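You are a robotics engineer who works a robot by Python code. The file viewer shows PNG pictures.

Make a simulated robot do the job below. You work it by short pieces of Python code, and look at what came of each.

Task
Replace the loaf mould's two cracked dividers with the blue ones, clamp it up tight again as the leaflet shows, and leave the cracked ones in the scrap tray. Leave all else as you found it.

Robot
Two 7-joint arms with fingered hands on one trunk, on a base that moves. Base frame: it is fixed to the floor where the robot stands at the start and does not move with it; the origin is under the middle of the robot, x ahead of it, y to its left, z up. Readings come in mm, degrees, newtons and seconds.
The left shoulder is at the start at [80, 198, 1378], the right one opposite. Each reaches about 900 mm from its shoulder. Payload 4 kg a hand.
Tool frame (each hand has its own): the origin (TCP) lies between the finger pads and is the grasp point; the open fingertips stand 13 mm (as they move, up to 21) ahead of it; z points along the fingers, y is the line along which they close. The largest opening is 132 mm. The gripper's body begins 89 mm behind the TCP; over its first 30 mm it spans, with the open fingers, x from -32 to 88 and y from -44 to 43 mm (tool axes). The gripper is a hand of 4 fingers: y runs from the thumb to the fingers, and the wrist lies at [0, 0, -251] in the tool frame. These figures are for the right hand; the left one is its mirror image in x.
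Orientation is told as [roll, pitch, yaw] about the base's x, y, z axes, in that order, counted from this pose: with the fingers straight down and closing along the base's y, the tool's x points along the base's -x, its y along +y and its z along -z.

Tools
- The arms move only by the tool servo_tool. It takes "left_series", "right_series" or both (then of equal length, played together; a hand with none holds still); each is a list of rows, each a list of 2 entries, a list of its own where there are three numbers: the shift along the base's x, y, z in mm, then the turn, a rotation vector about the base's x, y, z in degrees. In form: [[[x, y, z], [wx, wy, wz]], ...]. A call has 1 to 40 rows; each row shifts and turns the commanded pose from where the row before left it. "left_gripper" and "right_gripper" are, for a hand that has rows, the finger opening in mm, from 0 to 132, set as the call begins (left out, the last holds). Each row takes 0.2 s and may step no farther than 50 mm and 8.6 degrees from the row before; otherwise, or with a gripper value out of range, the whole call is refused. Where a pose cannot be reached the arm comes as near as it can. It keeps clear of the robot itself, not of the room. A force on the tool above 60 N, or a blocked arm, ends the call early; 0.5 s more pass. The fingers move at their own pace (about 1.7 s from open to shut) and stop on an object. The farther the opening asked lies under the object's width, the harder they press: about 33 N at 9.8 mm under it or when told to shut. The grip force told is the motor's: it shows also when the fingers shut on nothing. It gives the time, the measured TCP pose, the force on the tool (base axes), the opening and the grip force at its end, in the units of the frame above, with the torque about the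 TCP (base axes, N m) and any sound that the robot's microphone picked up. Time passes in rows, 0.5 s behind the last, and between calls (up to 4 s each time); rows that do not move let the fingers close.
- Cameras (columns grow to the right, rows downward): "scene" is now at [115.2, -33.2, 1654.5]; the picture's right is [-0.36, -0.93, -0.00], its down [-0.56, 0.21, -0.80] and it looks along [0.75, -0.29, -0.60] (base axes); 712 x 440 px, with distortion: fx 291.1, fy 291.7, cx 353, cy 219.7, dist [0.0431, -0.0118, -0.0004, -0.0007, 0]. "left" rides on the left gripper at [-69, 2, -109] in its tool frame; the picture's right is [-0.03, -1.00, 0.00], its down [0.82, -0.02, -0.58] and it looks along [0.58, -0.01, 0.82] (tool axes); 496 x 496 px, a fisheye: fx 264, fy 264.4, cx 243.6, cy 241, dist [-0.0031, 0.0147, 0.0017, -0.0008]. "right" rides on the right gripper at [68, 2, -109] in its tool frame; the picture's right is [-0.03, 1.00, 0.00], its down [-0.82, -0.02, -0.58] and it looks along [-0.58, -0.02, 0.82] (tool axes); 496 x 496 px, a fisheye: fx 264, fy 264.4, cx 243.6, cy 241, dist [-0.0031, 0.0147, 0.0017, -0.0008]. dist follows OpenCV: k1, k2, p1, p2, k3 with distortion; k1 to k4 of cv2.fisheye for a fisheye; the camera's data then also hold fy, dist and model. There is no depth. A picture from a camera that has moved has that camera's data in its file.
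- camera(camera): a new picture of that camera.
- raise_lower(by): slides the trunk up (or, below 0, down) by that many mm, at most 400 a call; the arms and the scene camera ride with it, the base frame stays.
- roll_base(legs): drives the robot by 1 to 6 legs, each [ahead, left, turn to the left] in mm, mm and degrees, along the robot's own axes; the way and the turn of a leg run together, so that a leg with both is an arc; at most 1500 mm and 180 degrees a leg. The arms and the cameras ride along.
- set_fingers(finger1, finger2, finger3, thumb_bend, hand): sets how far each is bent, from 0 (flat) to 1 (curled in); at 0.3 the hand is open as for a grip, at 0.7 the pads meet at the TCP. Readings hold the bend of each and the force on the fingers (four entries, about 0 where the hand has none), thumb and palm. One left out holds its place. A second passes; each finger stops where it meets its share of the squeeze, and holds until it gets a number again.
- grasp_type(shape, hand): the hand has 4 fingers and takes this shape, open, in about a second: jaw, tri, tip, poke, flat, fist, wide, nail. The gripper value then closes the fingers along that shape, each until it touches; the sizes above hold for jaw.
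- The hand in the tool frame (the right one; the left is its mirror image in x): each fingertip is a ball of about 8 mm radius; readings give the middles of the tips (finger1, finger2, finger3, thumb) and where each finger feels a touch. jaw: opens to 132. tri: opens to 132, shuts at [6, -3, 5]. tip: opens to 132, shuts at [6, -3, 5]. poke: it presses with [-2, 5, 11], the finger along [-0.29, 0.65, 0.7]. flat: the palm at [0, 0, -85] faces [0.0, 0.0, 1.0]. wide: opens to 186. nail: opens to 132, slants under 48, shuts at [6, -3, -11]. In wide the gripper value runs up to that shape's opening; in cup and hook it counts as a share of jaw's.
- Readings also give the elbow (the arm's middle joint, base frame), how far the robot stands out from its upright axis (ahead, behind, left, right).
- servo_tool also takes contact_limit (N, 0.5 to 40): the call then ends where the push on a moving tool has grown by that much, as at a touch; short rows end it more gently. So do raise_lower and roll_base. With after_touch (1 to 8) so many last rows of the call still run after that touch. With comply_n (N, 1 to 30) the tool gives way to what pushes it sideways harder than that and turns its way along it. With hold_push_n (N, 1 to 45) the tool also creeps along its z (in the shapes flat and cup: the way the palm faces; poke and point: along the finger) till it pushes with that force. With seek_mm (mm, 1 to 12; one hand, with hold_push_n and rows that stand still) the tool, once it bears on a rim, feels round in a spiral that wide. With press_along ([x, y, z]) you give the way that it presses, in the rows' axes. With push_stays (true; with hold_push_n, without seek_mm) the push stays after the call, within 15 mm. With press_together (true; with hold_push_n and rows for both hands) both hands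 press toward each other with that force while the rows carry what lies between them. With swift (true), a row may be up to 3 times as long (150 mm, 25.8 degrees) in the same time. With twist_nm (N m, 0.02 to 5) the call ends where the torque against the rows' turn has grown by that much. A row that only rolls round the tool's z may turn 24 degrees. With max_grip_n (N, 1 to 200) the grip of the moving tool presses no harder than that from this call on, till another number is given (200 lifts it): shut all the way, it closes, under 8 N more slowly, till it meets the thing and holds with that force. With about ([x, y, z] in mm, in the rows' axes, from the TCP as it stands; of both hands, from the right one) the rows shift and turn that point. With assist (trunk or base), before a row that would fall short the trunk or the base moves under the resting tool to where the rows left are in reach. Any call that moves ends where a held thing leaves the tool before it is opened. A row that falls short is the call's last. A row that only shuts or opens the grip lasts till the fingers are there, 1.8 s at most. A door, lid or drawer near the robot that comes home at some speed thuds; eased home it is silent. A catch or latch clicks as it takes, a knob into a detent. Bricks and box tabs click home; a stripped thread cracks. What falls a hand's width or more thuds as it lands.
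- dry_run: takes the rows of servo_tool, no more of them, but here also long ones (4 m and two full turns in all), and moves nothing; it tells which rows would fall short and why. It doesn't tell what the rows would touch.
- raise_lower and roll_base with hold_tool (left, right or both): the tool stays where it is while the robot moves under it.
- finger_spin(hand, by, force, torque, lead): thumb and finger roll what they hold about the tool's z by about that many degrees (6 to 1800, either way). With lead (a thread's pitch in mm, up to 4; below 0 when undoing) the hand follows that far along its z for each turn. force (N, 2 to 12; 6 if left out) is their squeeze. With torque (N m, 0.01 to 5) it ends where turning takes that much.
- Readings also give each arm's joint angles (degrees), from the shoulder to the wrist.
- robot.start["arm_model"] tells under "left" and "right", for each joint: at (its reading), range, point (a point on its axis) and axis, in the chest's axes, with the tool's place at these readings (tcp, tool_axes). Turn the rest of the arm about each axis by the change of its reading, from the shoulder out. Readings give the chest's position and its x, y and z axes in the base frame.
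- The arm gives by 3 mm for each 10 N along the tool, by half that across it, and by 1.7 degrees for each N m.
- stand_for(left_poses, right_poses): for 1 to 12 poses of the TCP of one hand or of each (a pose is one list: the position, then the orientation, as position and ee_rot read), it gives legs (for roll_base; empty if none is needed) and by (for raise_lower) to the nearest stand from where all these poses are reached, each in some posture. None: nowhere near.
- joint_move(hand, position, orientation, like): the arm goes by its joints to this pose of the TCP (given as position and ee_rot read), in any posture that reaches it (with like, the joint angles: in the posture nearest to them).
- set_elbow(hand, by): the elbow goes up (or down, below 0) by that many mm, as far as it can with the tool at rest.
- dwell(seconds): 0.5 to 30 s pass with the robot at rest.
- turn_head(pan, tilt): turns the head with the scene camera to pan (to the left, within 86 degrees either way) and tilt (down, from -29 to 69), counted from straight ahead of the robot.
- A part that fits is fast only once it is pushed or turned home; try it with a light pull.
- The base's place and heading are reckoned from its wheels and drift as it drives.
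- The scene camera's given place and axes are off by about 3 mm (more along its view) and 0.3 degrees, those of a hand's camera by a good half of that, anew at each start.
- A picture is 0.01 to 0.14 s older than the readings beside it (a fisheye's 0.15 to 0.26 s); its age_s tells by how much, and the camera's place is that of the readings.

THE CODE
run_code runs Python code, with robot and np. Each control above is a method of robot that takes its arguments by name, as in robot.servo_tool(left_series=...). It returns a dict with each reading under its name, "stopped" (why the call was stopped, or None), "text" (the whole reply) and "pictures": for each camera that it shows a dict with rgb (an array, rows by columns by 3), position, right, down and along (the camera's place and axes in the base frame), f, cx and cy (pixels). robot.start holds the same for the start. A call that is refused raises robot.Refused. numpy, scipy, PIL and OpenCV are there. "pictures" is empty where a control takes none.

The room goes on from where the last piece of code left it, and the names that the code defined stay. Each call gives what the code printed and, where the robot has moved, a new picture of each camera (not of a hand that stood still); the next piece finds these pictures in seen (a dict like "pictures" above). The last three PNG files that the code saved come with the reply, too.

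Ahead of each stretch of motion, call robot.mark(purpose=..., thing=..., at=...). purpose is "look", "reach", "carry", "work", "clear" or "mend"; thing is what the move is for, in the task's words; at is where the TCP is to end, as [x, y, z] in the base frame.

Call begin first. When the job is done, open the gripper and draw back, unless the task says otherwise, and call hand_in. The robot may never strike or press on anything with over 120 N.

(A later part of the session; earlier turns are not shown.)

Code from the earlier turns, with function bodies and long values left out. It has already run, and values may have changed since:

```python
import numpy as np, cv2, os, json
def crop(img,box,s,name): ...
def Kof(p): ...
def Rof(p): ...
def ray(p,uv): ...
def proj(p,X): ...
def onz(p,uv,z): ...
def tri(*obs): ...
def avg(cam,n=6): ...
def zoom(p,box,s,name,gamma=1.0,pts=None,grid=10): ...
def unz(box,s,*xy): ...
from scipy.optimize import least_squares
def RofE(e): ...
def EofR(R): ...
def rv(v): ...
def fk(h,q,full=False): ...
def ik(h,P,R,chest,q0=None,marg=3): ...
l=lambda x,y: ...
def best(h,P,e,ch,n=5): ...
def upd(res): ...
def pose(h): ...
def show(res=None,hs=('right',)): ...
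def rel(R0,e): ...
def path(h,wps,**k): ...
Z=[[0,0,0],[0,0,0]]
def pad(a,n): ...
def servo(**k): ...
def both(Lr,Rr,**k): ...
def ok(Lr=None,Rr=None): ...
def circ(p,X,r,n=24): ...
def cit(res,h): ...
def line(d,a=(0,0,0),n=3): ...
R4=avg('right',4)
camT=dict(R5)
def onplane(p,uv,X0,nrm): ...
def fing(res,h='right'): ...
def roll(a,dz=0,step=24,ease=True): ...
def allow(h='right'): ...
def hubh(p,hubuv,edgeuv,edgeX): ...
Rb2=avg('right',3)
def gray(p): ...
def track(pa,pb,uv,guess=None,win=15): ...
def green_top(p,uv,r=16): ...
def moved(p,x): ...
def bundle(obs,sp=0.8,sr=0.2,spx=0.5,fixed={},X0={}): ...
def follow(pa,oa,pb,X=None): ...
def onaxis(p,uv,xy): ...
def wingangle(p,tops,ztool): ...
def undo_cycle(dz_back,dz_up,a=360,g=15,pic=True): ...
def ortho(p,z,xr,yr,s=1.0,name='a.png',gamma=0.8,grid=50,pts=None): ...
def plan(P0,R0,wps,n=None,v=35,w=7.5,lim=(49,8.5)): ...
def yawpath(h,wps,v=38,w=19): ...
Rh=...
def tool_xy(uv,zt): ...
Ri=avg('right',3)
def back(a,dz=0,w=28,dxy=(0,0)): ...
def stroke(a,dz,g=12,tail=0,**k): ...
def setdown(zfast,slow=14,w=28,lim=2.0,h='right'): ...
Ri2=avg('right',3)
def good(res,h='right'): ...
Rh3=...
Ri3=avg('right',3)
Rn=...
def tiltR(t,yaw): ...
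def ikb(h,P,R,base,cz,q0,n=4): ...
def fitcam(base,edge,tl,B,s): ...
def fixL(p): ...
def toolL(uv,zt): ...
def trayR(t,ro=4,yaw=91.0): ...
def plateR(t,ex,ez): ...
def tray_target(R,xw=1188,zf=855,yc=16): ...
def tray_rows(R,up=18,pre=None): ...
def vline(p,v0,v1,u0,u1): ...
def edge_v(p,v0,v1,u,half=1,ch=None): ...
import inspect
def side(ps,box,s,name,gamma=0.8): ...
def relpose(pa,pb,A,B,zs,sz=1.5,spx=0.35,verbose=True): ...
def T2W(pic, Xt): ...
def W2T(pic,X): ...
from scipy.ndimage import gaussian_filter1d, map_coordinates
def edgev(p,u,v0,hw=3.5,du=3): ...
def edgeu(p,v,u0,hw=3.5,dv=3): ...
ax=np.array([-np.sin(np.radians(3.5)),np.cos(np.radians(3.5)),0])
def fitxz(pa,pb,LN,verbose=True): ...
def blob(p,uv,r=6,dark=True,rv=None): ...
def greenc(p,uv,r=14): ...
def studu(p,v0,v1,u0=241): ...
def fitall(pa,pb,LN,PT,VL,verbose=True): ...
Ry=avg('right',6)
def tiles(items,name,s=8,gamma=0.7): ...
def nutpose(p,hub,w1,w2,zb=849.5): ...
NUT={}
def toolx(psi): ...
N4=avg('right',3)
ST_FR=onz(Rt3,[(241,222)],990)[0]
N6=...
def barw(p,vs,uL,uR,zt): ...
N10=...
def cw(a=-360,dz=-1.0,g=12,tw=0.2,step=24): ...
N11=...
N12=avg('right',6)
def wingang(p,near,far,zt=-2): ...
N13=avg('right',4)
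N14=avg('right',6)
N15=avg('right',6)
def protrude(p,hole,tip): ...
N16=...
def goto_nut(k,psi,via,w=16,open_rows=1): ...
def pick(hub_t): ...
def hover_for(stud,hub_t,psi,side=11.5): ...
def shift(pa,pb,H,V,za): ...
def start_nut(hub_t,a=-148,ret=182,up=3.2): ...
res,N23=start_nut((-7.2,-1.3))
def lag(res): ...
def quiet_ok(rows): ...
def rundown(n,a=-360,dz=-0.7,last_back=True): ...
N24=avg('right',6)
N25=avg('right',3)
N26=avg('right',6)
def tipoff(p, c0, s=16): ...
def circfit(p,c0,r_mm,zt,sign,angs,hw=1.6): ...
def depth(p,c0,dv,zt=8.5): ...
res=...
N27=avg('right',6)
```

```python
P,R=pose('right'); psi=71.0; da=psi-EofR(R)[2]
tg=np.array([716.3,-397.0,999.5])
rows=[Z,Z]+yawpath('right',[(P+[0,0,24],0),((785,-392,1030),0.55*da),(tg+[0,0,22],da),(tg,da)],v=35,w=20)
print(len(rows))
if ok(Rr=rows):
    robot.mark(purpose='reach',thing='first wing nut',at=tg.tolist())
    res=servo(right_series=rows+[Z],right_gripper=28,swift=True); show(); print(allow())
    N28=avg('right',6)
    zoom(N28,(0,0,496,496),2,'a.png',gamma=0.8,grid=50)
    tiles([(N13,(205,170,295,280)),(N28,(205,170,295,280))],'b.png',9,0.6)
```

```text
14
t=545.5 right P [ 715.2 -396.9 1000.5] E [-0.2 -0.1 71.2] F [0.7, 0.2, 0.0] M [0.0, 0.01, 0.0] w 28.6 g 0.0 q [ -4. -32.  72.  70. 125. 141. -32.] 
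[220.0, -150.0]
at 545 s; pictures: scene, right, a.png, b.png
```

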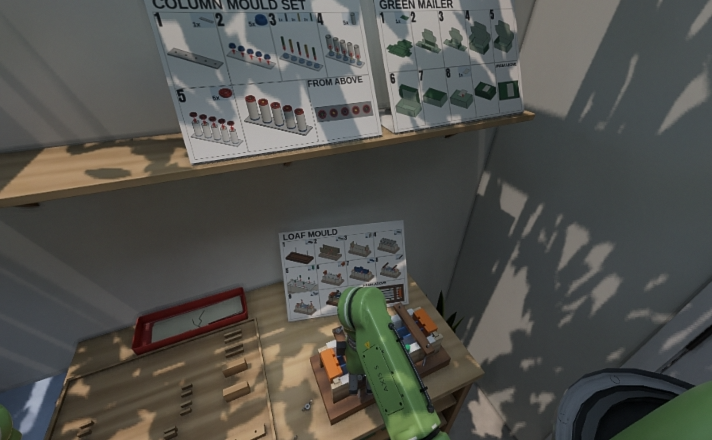

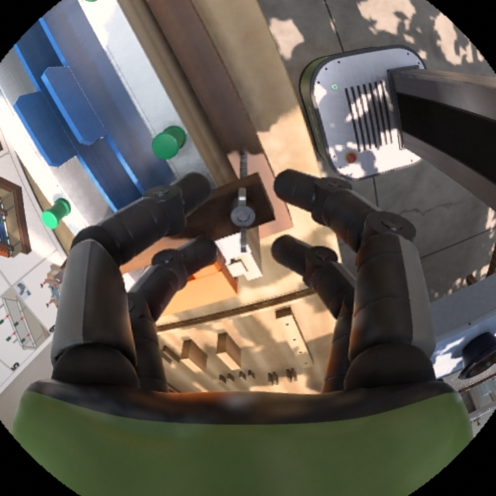

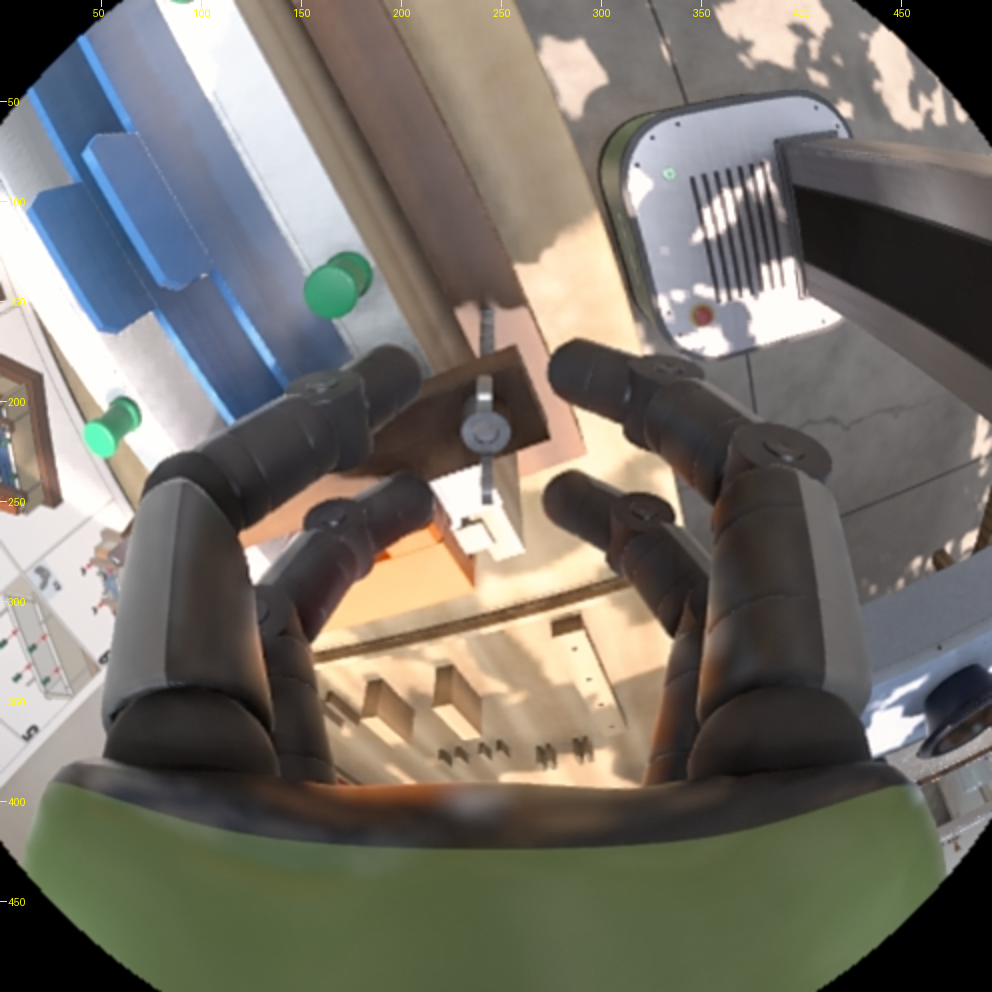

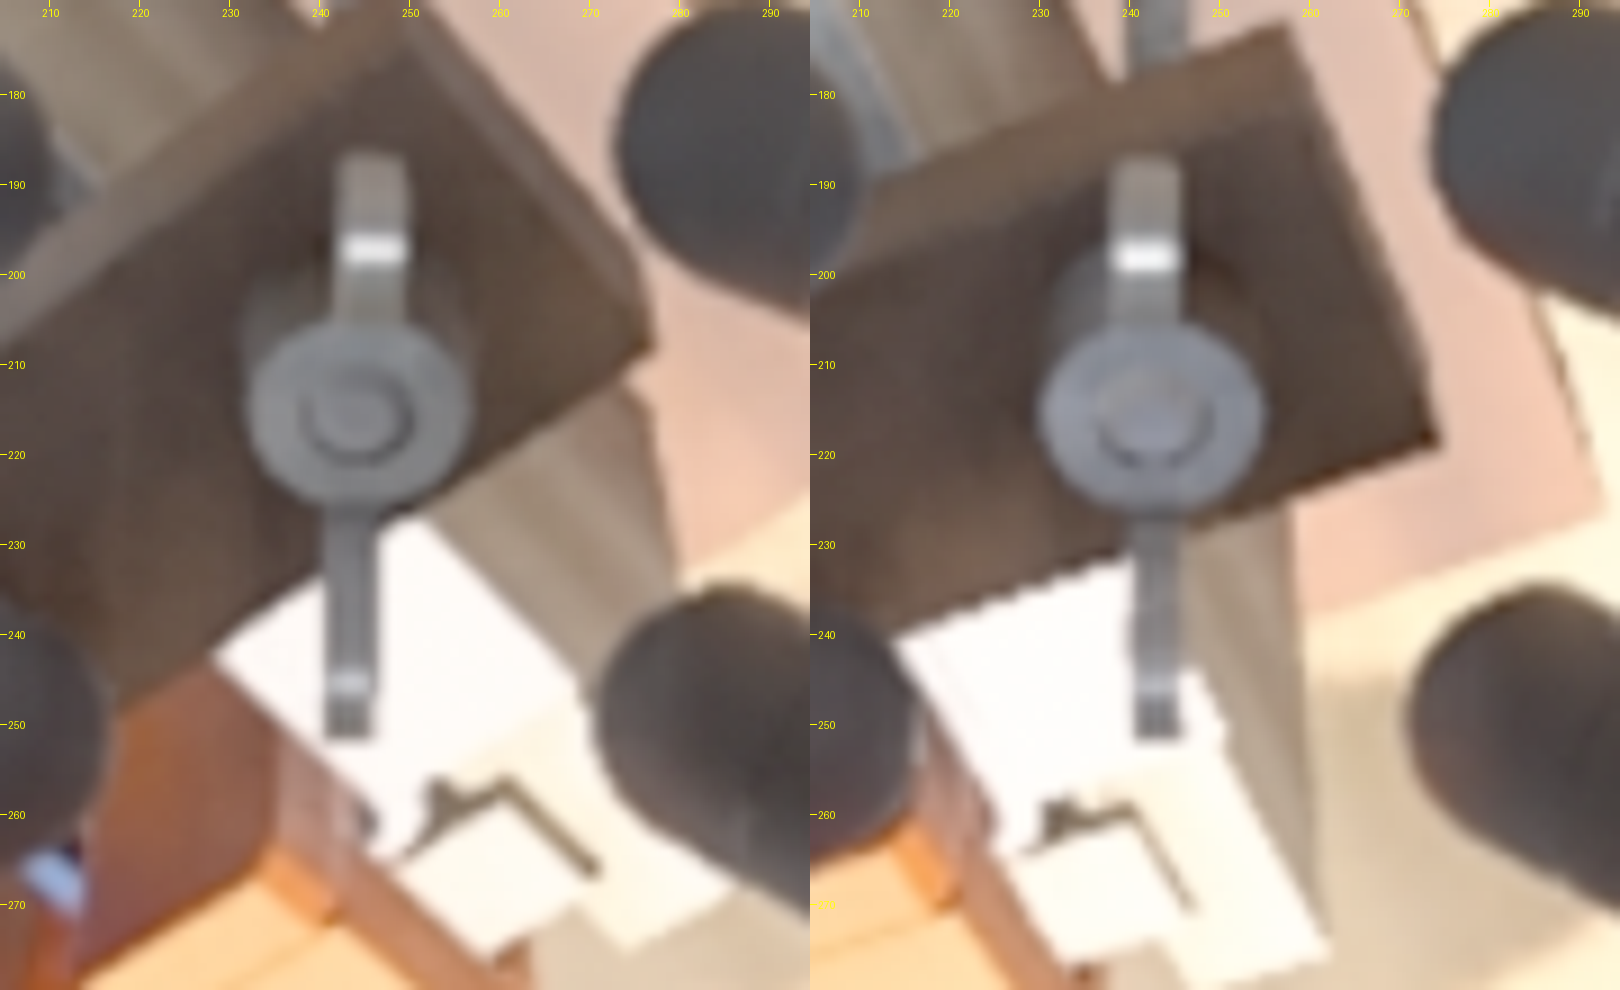

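```python
robot.mark(purpose='work',thing='first wing nut',at=[716,-397,999.5])
rows=[Z]*4+roll(-72,step=12)+roll(-138,step=6)
res=servo(right_series=rows,right_gripper=0,max_grip_n=14,twist_nm=0.18); show(); fing(res); print(lag(res))
N29=avg('right',6)
tiles([(N28,(205,170,295,280)),(N29,(205,170,295,280))],'b.png',9,0.6)
```

```text
t=555.6 right P [ 714.8 -397.2 1000.7] E [  -0.2   -0.1 -139.1] F [-0.3, -0.6, 0.2] M [0.0, 0.02, -0.03] w 0.0 g 7.3 q [ -4. -17.  46.  90. 105. 165. 158.] 
 tips [[18.5, 1.5, 3.6], [-18.3, 6.9, 5.7], [-18.0, 1.1, 1.4], [19.2, -5.7, 4.0]] ff [0.0, 0.1, 0.0, 0.1, 0.0, 0.0] touch None
9.617105567228688
at 556 s; pictures: scene, right, b.png
```

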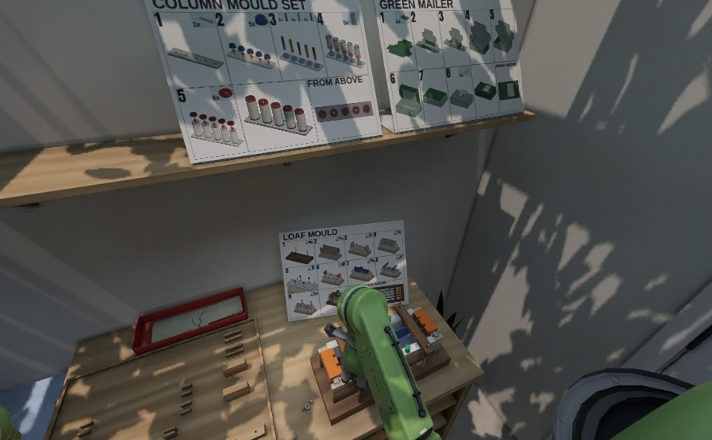

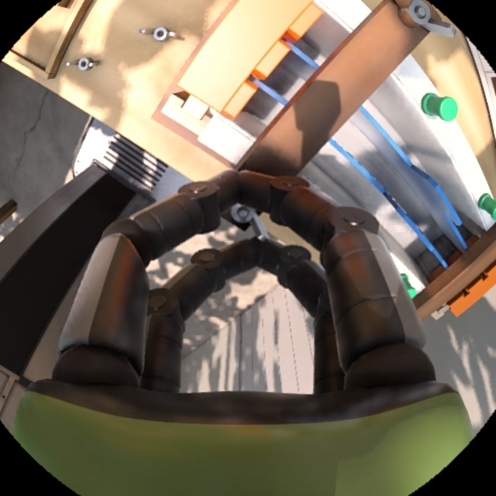

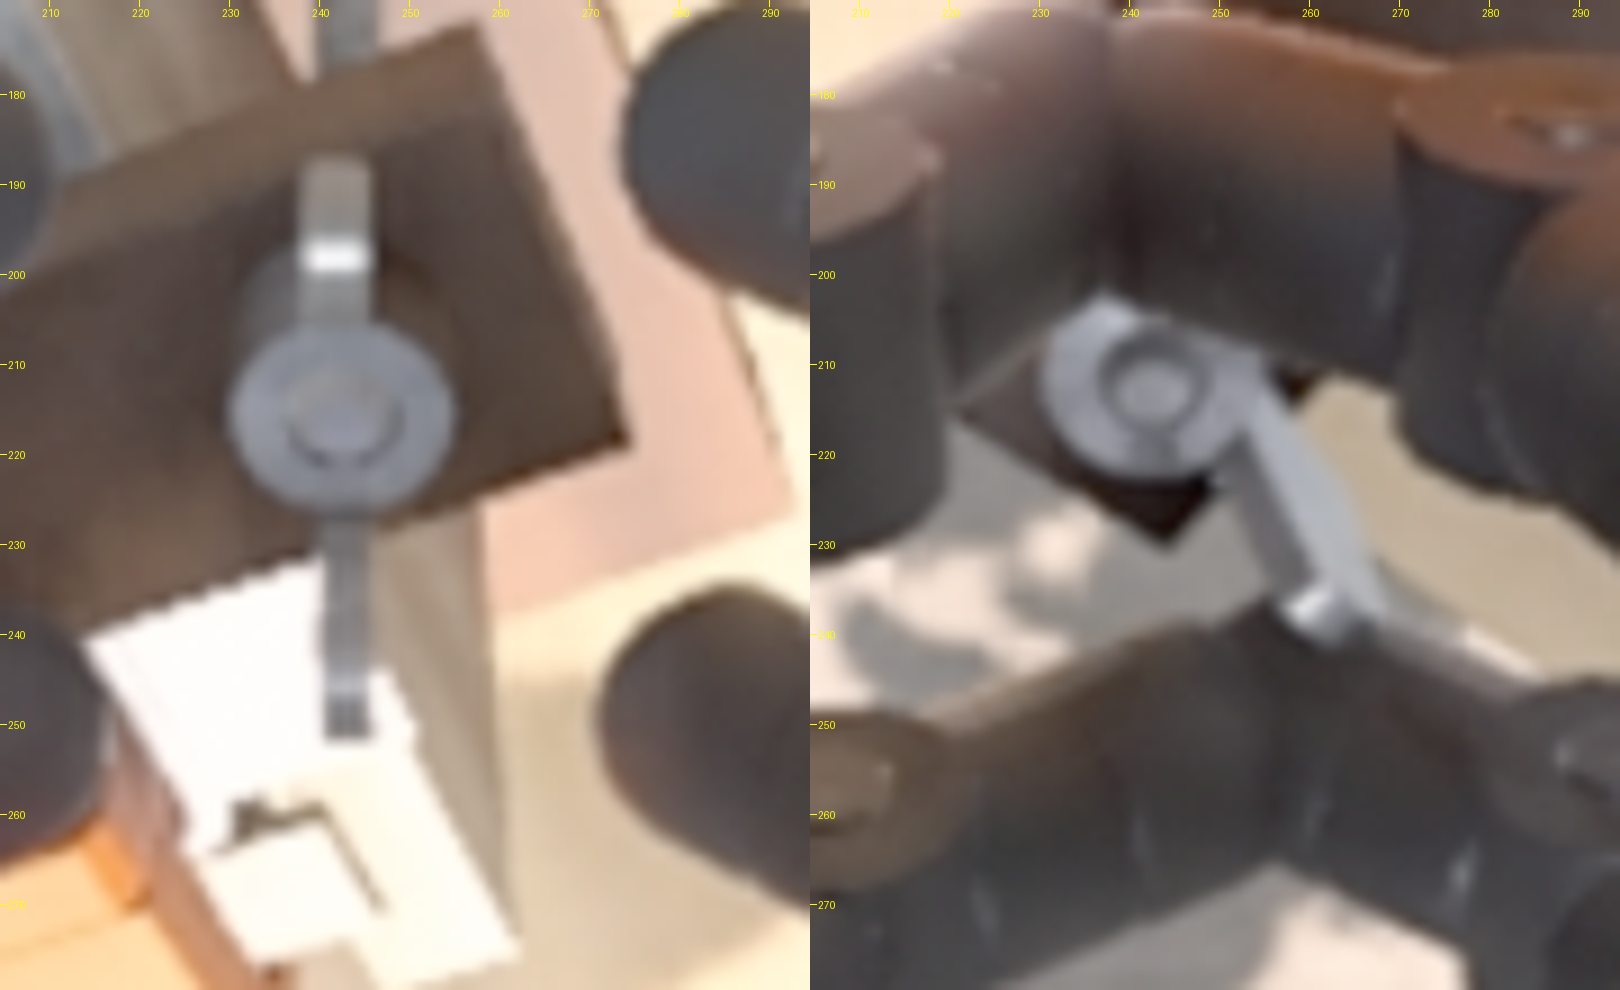

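```python
print(wingang(N29,(242.7*2-260.5,0)[0:1]+(192,),(260.5,237.5),2.5) if False else tool_xy((260.5,237.5),2.5)-tool_xy((242.7,212),12.2))
print(depth(N29,(242.7,212),1.5,12))
P,R=pose('right'); psi=-65.2; da=psi-EofR(R)[2]
tg=NUT['a'][0]+5.7*toolx(psi); tg[2]=888
r1=line([0,0,22],(0,0,0),2)
P1=P+[0,0,22]
r2=plan(P1,R,[((730,-345,1032),(0,0,0.45*da)),((750,-268,1005),(0,0,0.9*da)),(tg+[0,2,60],(0,0,da)),(tg,(0,0,da))],v=40,w=15,lim=(60,25))
print(len(r2),tg,da)
if ok(Rr=r1+r2):
    robot.mark(purpose='clear',thing='first wing nut',at=P1.tolist())
    res=servo(right_series=r1); show()
    robot.mark(purpose='reach',thing='third wing nut',at=[float(tg[0]),float(tg[1]),867])
    res=servo(right_series=r2+[Z],right_gripper=18,swift=True); show()
    N30=avg('right',6)
    zoom(N30,(0,0,496,496),2,'a.png',gamma=0.8,grid=50)
    zoom(N30,(205,160,285,260),9,'b.png',gamma=0.7)
```

```text
[-9.76  8.9  -9.7 ]
Traceback (most recent call last):
  File "code163", line 2, in <module>
    print(depth(N29,(242.7,212),1.5,12))
          ~~~~~^^^^^^^^^^^^^^^^^^^^^^^^
  File "code159", line 17, in depth
    c,r,n=circfit(p,c0,6.45,zt,-1,A)
          ~~~~~~~^^^^^^^^^^^^^^^^^^^
  File "code159", line 13, in circfit
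    s=least_squares(lambda x:(np.linalg.norm(P-x[:2],axis=1)-x[2])*Wt,[c[0],c[1],r],loss='soft_l1',f_scale=0.1); c=s.x[:2]; r=s.x[2]
ValueError: Residuals are not finite in the initial point.
at 556 s; pictures: none, as the robot has not moved
```

```python
src=inspect.getsource(circfit).replace("if 0<i<len(rs)-1:","if 0<i<len(rs)-1 and d[i]>0:"); exec(src)
try: print(depth(N29,(242.7,212),1.5,12)); print(depth(N26,(241.7,220.2),1.2))
except Exception as e: print(e)
P,R=pose('right'); psi=-65.2; da=psi-EofR(R)[2]
tg=NUT['a'][0]+5.7*toolx(psi); tg[2]=888
r1=line([0,0,22],(0,0,0),2)
P1=P+[0,0,22]
r2=plan(P1,R,[((730,-345,1032),(0,0,0.45*da)),((750,-262,1005),(0,0,0.9*da)),(tg+[0,3,60],(0,0,da)),(tg,(0,0,da))],v=40,w=15,lim=(60,25))
print(len(r2),tg,da)
if ok(Rr=r1+r2):
    robot.mark(purpose='clear',thing='first wing nut',at=P1.tolist())
    res=servo(right_series=r1); show()
    robot.mark(purpose='reach',thing='third wing nut',at=[float(tg[0]),float(tg[1]),867])
    res=servo(right_series=r2+[Z],right_gripper=18,swift=True); show()
    N30=avg('right',6)
    zoom(N30,(0,0,496,496),2,'a.png',gamma=0.8,grid=50)
    zoom(N30,(205,160,285,260),9,'b.png',gamma=0.7)
```

```text
hub r 6.25 bore r 3.44 off -0.01 | tip r 1.95  proud by 1.15 mm (dy 0.12)
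hub r 6.56 bore r 3.46 off -0.47 | tip r 2.00  proud by 1.69 mm (dy -0.04)
10 [ 751.77 -262.54  888.  ] 73.89999999999999
t=557.2 right P [ 714.7 -396.6 1021.6] E [  -0.2   -0.1 -138.7] F [-0.1, 0.3, -0.7] M [0.0, 0.03, -0.02] w 0.0 g 13.6 q [ -4. -23.  59.  82. 105. 165. 158.] 
t=559.7 right P [ 751.5 -261.6  885.7] E [ -0.4  -0.1 -64.9] F [0.0, -0.8, 0.2] M [0.02, 0.01, -0.03] w 17.1 g 0.1 q [-23.  -1.  30.  69. 138. 122. 136.]
at 560 s; pictures: scene, right, a.png, b.png
```

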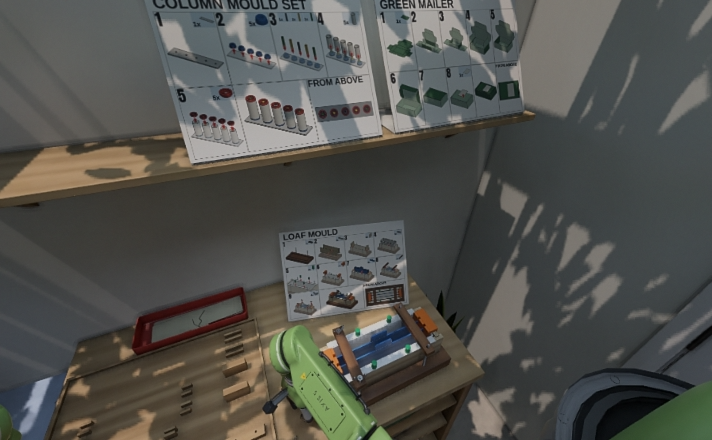

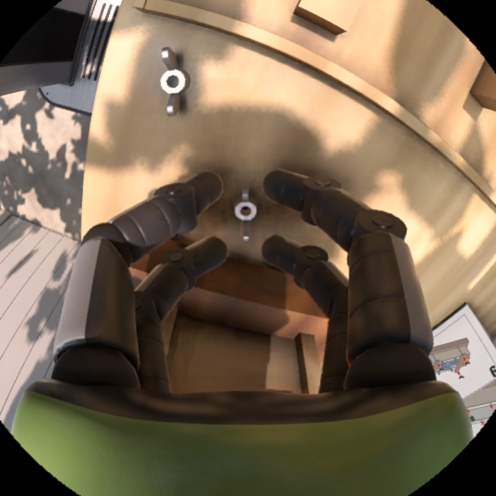

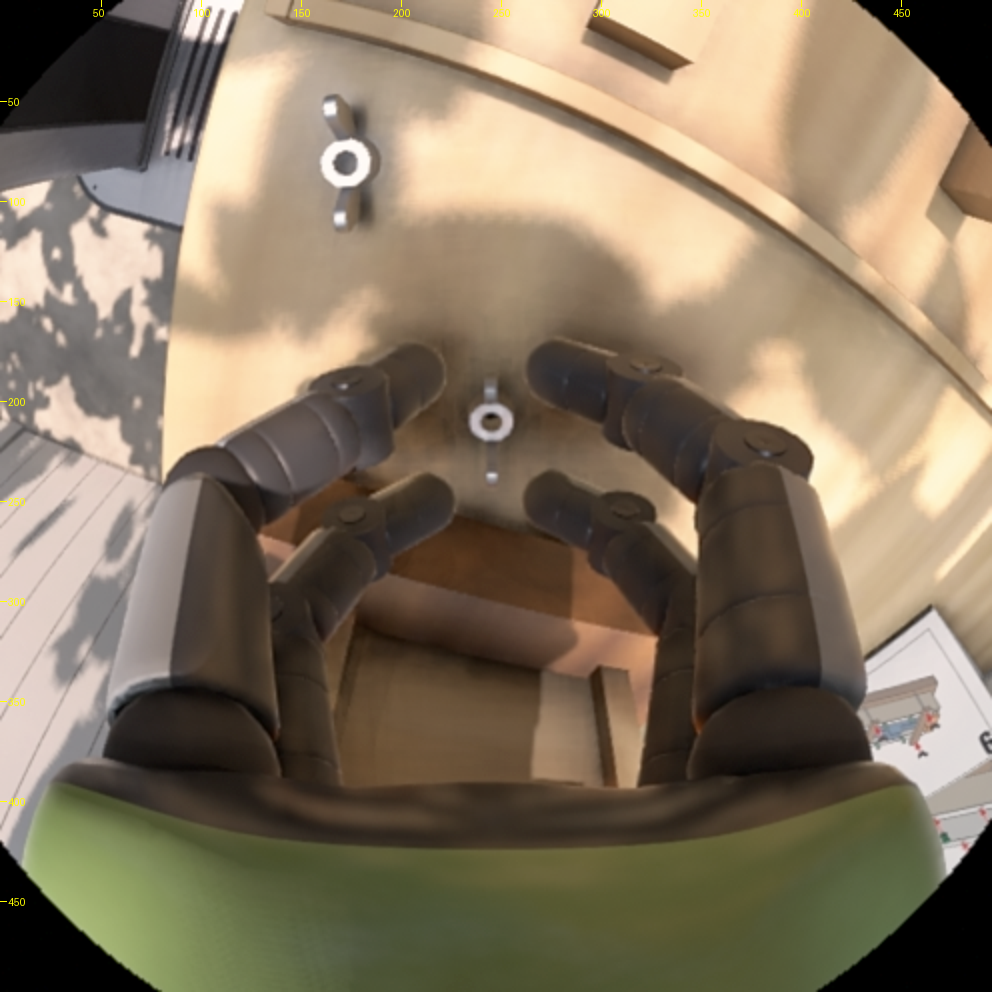

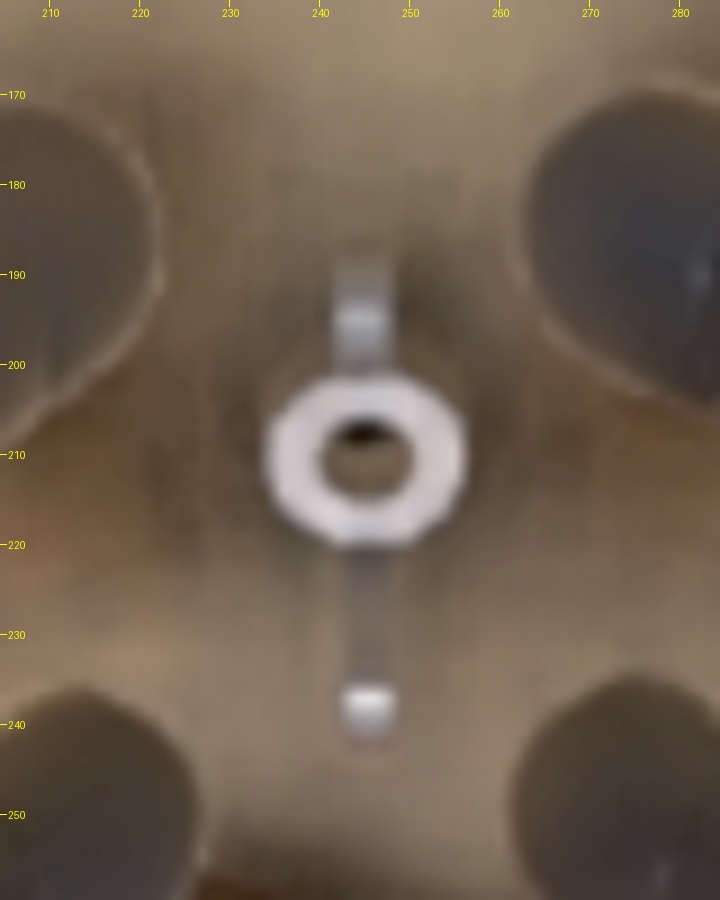

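```python
for zt in (26,27,28,29):
    h=tool_xy((245.1,210.5),zt); dd=tool_xy((172.5,80.5),zt); print(zt,h[:2],np.linalg.norm(h-dd).round(1))
print(np.linalg.norm(NUT['a'][0]-NUT['d'][0]))
NUT['d2']=nutpose(N30,(172.5,80.5),(170,108.5),(165,54)); print(NUT['d2'], onz(N30,[(245.1,210.5)],858.8))
res,N31=pick(tool_xy((245.1,210.5),27.3))
tiles([(N4,(205,170,285,280)),(N31,(205,170,285,280))],'a.png',9,0.6)
```

```text
26 [-5.18  1.24] 82.5
27 [-5.73  1.23] 83.1
28 [-6.27  1.22] 83.7
29 [-6.82  1.21] 84.3
83.57417804192897
(array([ 691.1 , -211.95,  858.8 ]), np.float64(-64.716878266066), array([ 0.1 , -0.15,  9.7 ]), np.float64(27.034610805373376)) [[ 754.86 -266.64  858.8 ]]
t=561.0 right P [ 751.6 -261.5  867. ] E [ -0.3   0.  -64.9] F [0.2, -1.0, 0.3] M [0.04, -0.04, -0.01] w 17.1 g 0.0 q [-23.   0.  27.  68. 141. 117. 138.]
at 561 s; pictures: scene, right, a.png
```

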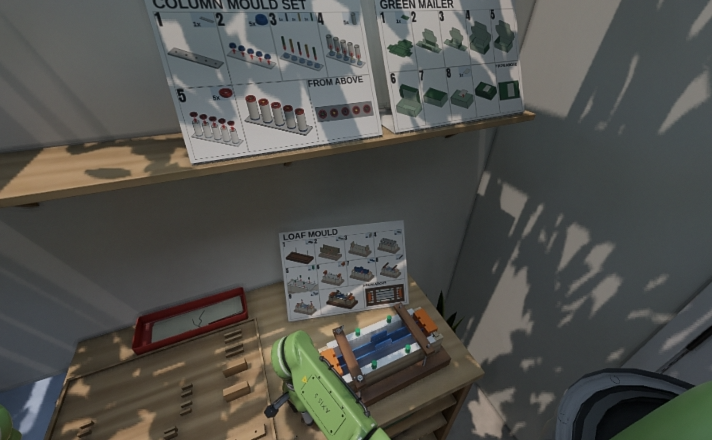

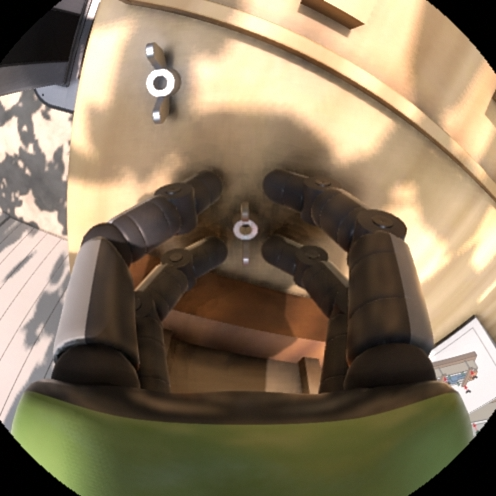

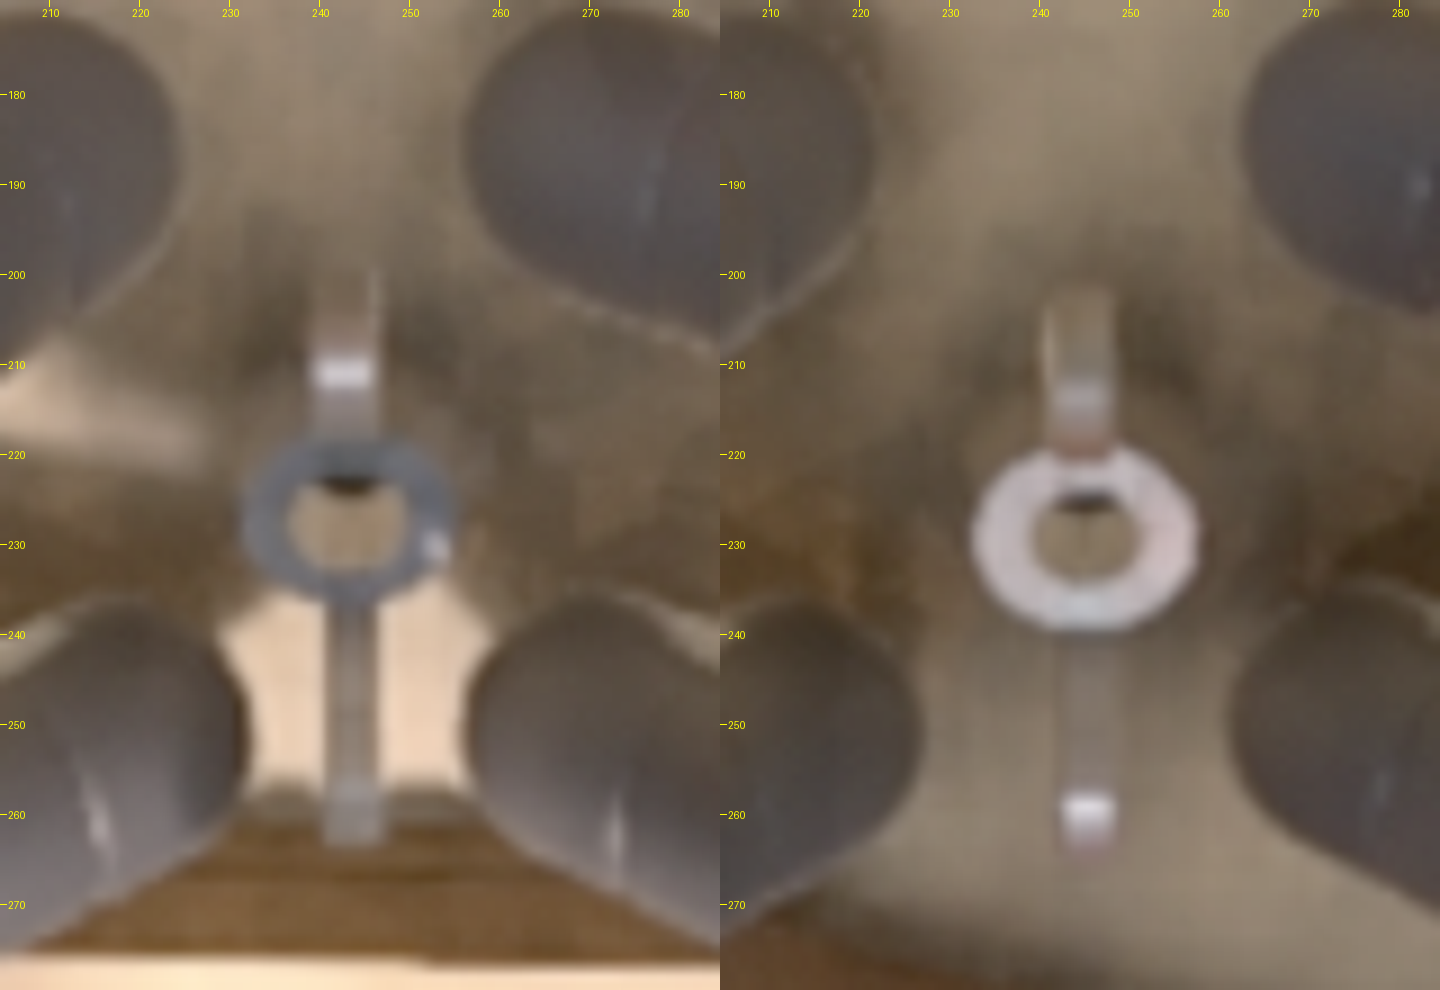

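```python
res=servo(right_series=[Z,Z],right_gripper=0,max_grip_n=15); show(); fing(res)
N32=avg('right',4)
ff=res['right_finger forces']
if ff[1]>8 and ff[2]>8:
    hub_t=np.array([-6.3,0.6,7.5])
    P,R=pose('right')
    for psi in (183.5,180,176):
        da=psi-EofR(R)[2]
        tg=hover_for(ST_FR,hub_t,psi)
        rows=yawpath('right',[(P+[0,2,70],0),((745,-270,1005),0.15*da),((738,-370,1040),0.45*da),((735,-500,1038),0.8*da),(tg+[0,14,12],da),(tg,da)],v=42,w=20)
        print(len(rows),tg,psi)
        if ok(Rr=rows):
            robot.mark(purpose='carry',thing='third wing nut',at=[float(tg[0]),float(tg[1]-11),1001])
            res=servo(right_series=rows+[Z,Z],swift=True); show(); fing(res); print(allow())
            N33=avg('right',6)
            zoom(N33,(0,0,496,496),2,'a.png',gamma=0.8,grid=50)
            tiles([(N32,(220,195,285,270)),(N33,(220,195,285,270))],'b.png',13,0.5)
            break
```

```text
t=562.5 right P [ 752.  -261.5  866.6] E [ -0.4   0.1 -64.9] F [-0.4, 0.9, -1.2] M [-0.01, -0.01, -0.03] w 0.1 g 14.7 q [-22.   0.  27.  67. 141. 117. 138.] 
 tips [[18.6, 7.1, 5.2], [-18.3, 6.8, 5.6], [-18.2, -7.5, 4.4], [18.9, -4.1, 5.5]] ff [0.1, 12.0, 12.1, 0.0, 0.0, 0.0] touch [None, [-18.2, 1.8, 5.2], [-17.8, -2.1, 4.7], None]
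17 [ 732.96 -582.61 1012.  ] 183.5
t=566.7 right P [ 733.3 -583.9 1011. ] E [  -0.1   -0.2 -176.5] F [0.5, 0.3, -0.6] M [-0.01, 0.03, 0.0] w 0.1 g 15.2 q [  24.  -25.   89.   40.  132.  131. -165.] 
 tips [[18.6, 7.1, 5.2], [-18.3, 6.8, 5.6], [-18.2, -7.5, 4.4], [19.2, -2.4, 4.4]] ff [0.1, 12.6, 12.7, 0.0, 0.0, 0.1] touch [None, [-18.3, 2.2, 4.5], [-17.9, -1.5, 5.8], None]
[360.0, -10.0]
at 567 s; pictures: scene, right, a.png, b.png
```

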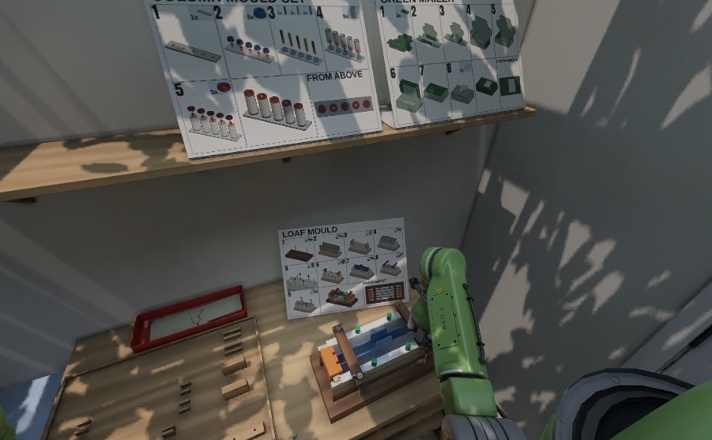

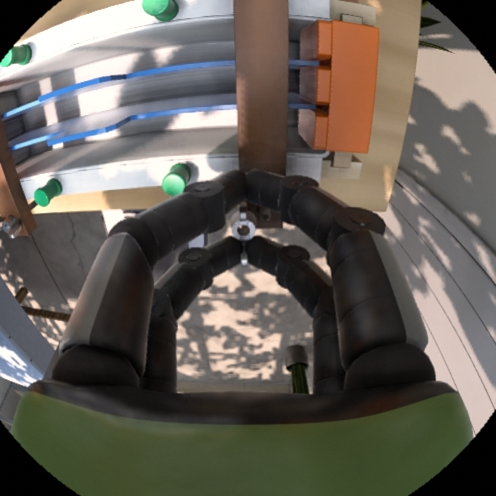

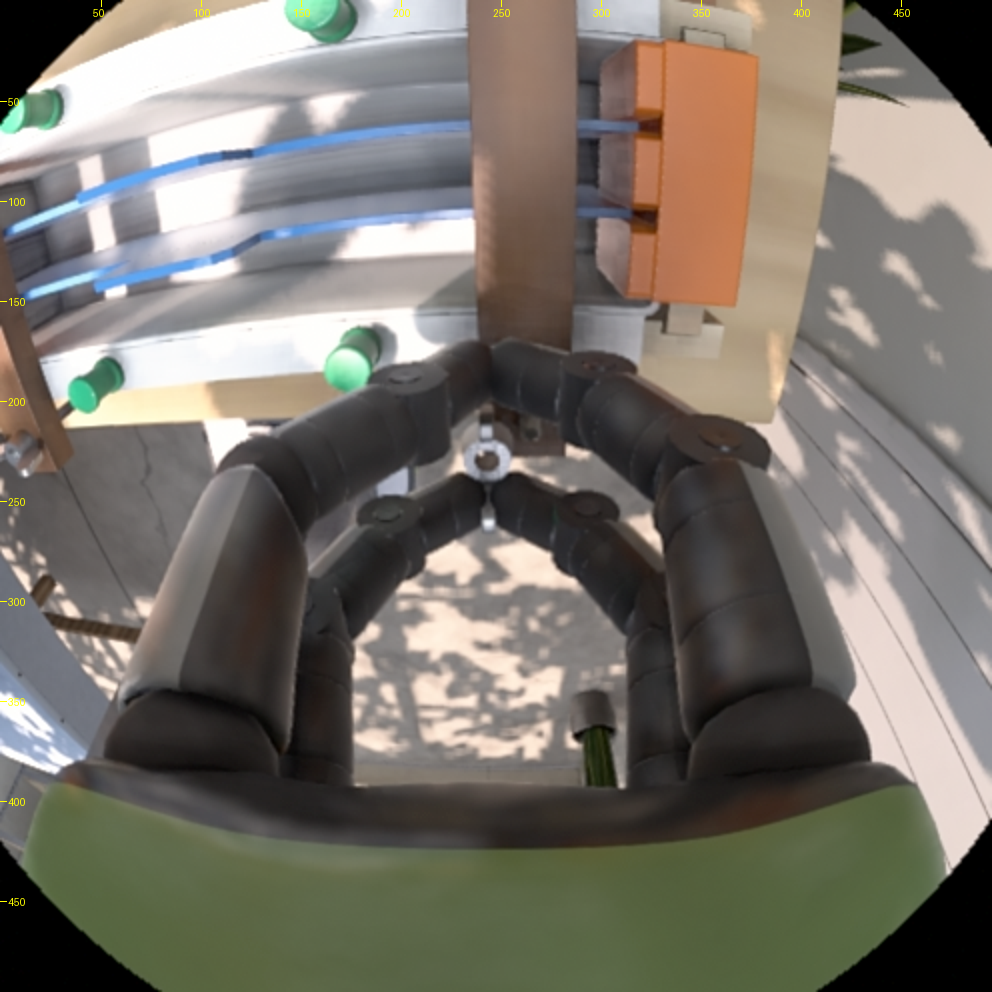

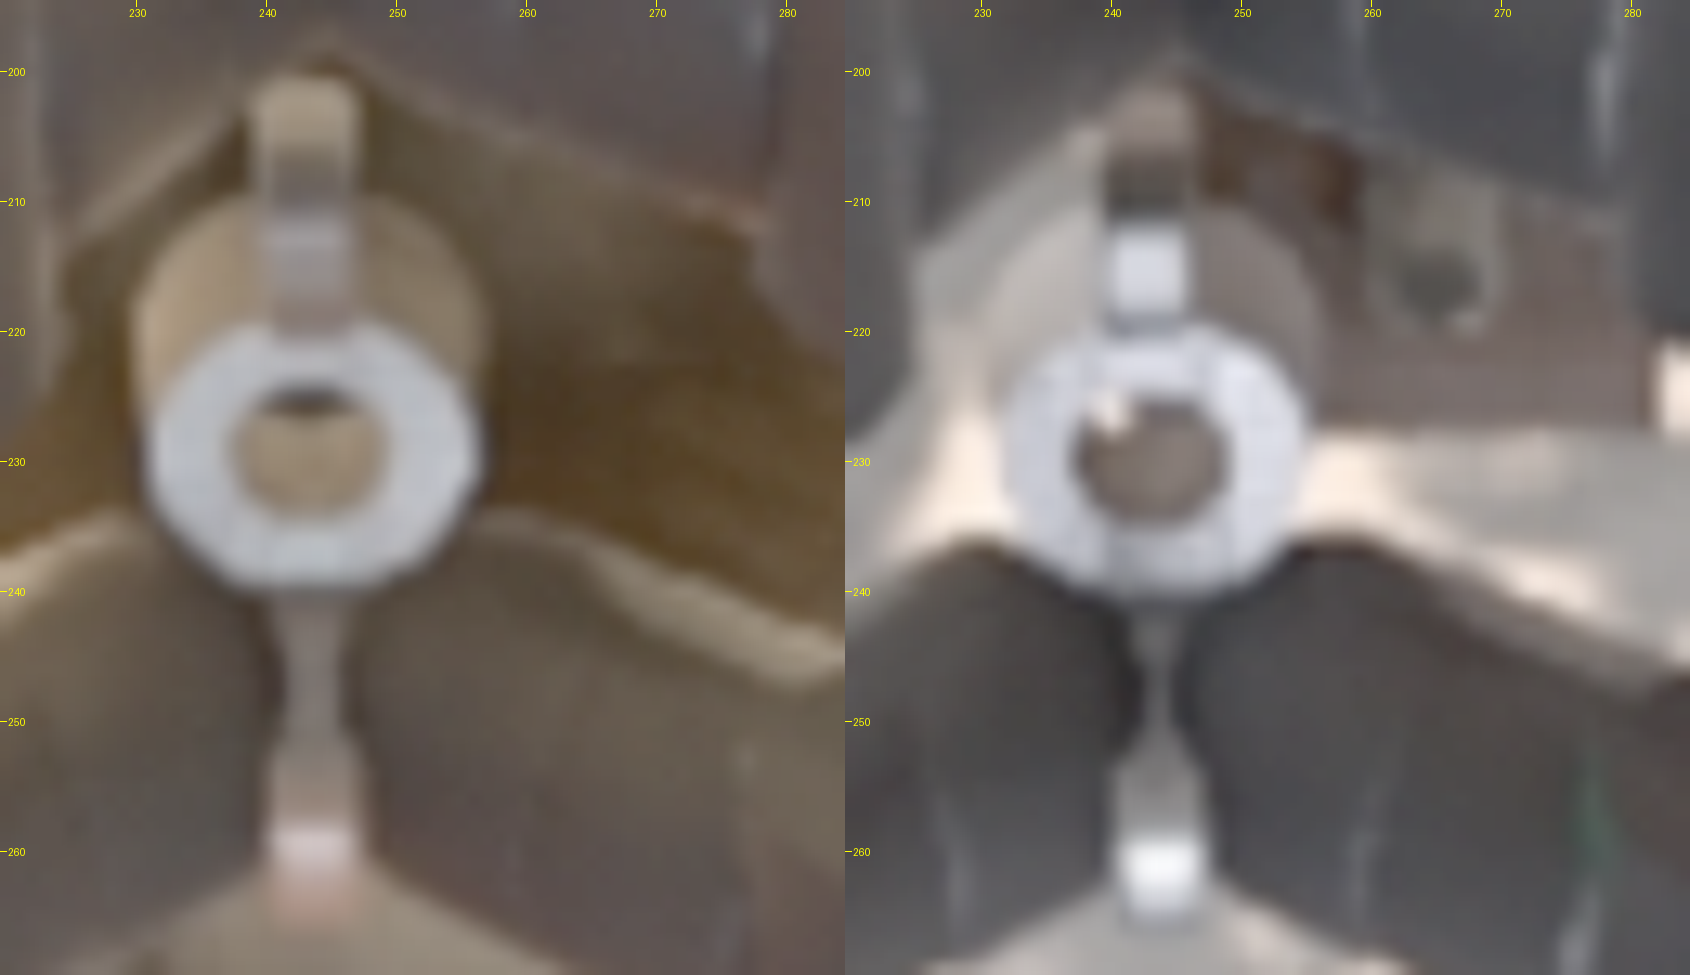

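```python
B0=barw(N33,[30,70,95,130,160],[234,235,236,237.5,239],[288,288,288,287,286],30.8)
for o in B0: print(o)
stud=tool_xy((265,216.3),21.2)
print(stud,tool_xy((243,209.7),16.3)-[7.5,0,0],tool_xy((243,230),7))
tiles([(Rb2,(260,10,380,170)),(N33,(270,10,390,170))],'a.png',7,0.6)
```

```text
(np.float64(233.2), np.float64(287.9), array([94.1, -2. ]), array([94.3, 24.4]), np.float64(26.46))
(np.float64(234.8), np.float64(287.9), array([73. , -1.9]), array([73. , 24.4]), np.float64(26.38))
(np.float64(236.0), np.float64(287.5), array([59.8, -1.7]), array([59.8, 24.3]), np.float64(26.08))
(np.float64(236.9), np.float64(287.6), array([41. , -1.9]), array([40.9, 24.8]), np.float64(26.77))
(np.float64(238.0), np.float64(286.1), array([24.1, -1.9]), array([23.8, 24.6]), np.float64(26.49))
[-6.57 12.52 21.2 ] [-6.85  0.19 16.3 ] [-6.36  0.02  7.  ]
at 567 s; pictures: a.png
```

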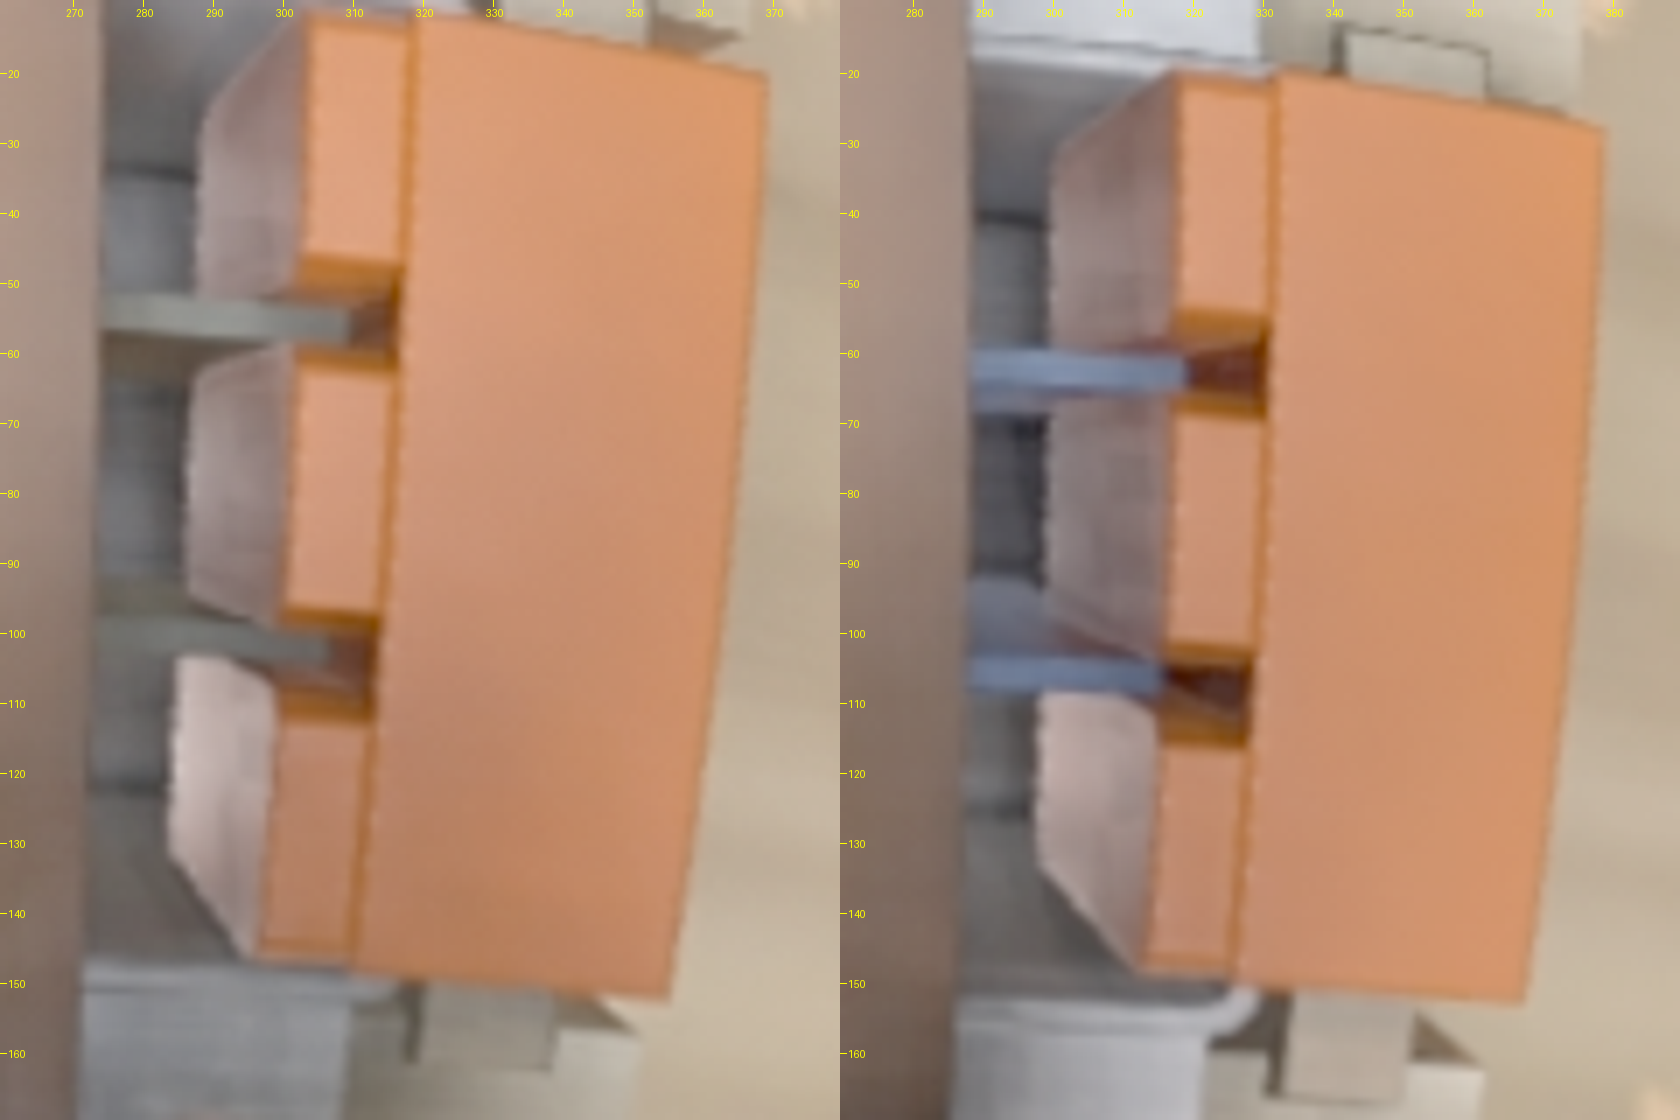

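```python
def eng(p,end,face,bottom):
    e=onz(p,[end],965)[0]@ax; f=onz(p,[face],979.5)[0]@ax; b=onz(p,[bottom],979.5)[0]@ax
    return round(abs(e-f),1),round(abs(b-f),1),round(e,1),round(f,1)
print('old right',eng(Rb2,(309.5,56),(301.8,56),(316.5,56)),eng(Rb2,(306.5,102.5),(299.5,102.5),(313.5,102.5)))
print('new right',eng(N33,(319,63),(317,63),(330.7,63)),eng(N33,(316,106),(315.5,106),(328.5,106)))
for p,w in ((Rb2,[(318.5,156)]),(N33,[(331.3,160)])): print('wall groove',onz(p,w,968)[0]@ax)
tiles([(N6,(125,10,245,170))],'a.png',7,1.6)
```

```text
old right (np.float64(7.2), np.float64(7.2), np.float64(-676.0), np.float64(-668.8)) (np.float64(6.8), np.float64(7.1), np.float64(-674.7), np.float64(-667.9))
new right (np.float64(5.0), np.float64(7.2), np.float64(-670.6), np.float64(-665.6)) (np.float64(4.1), np.float64(7.1), np.float64(-669.8), np.float64(-665.7))
wall groove -682.4211379148544
wall groove -681.061643591597
at 567 s; pictures: a.png
```

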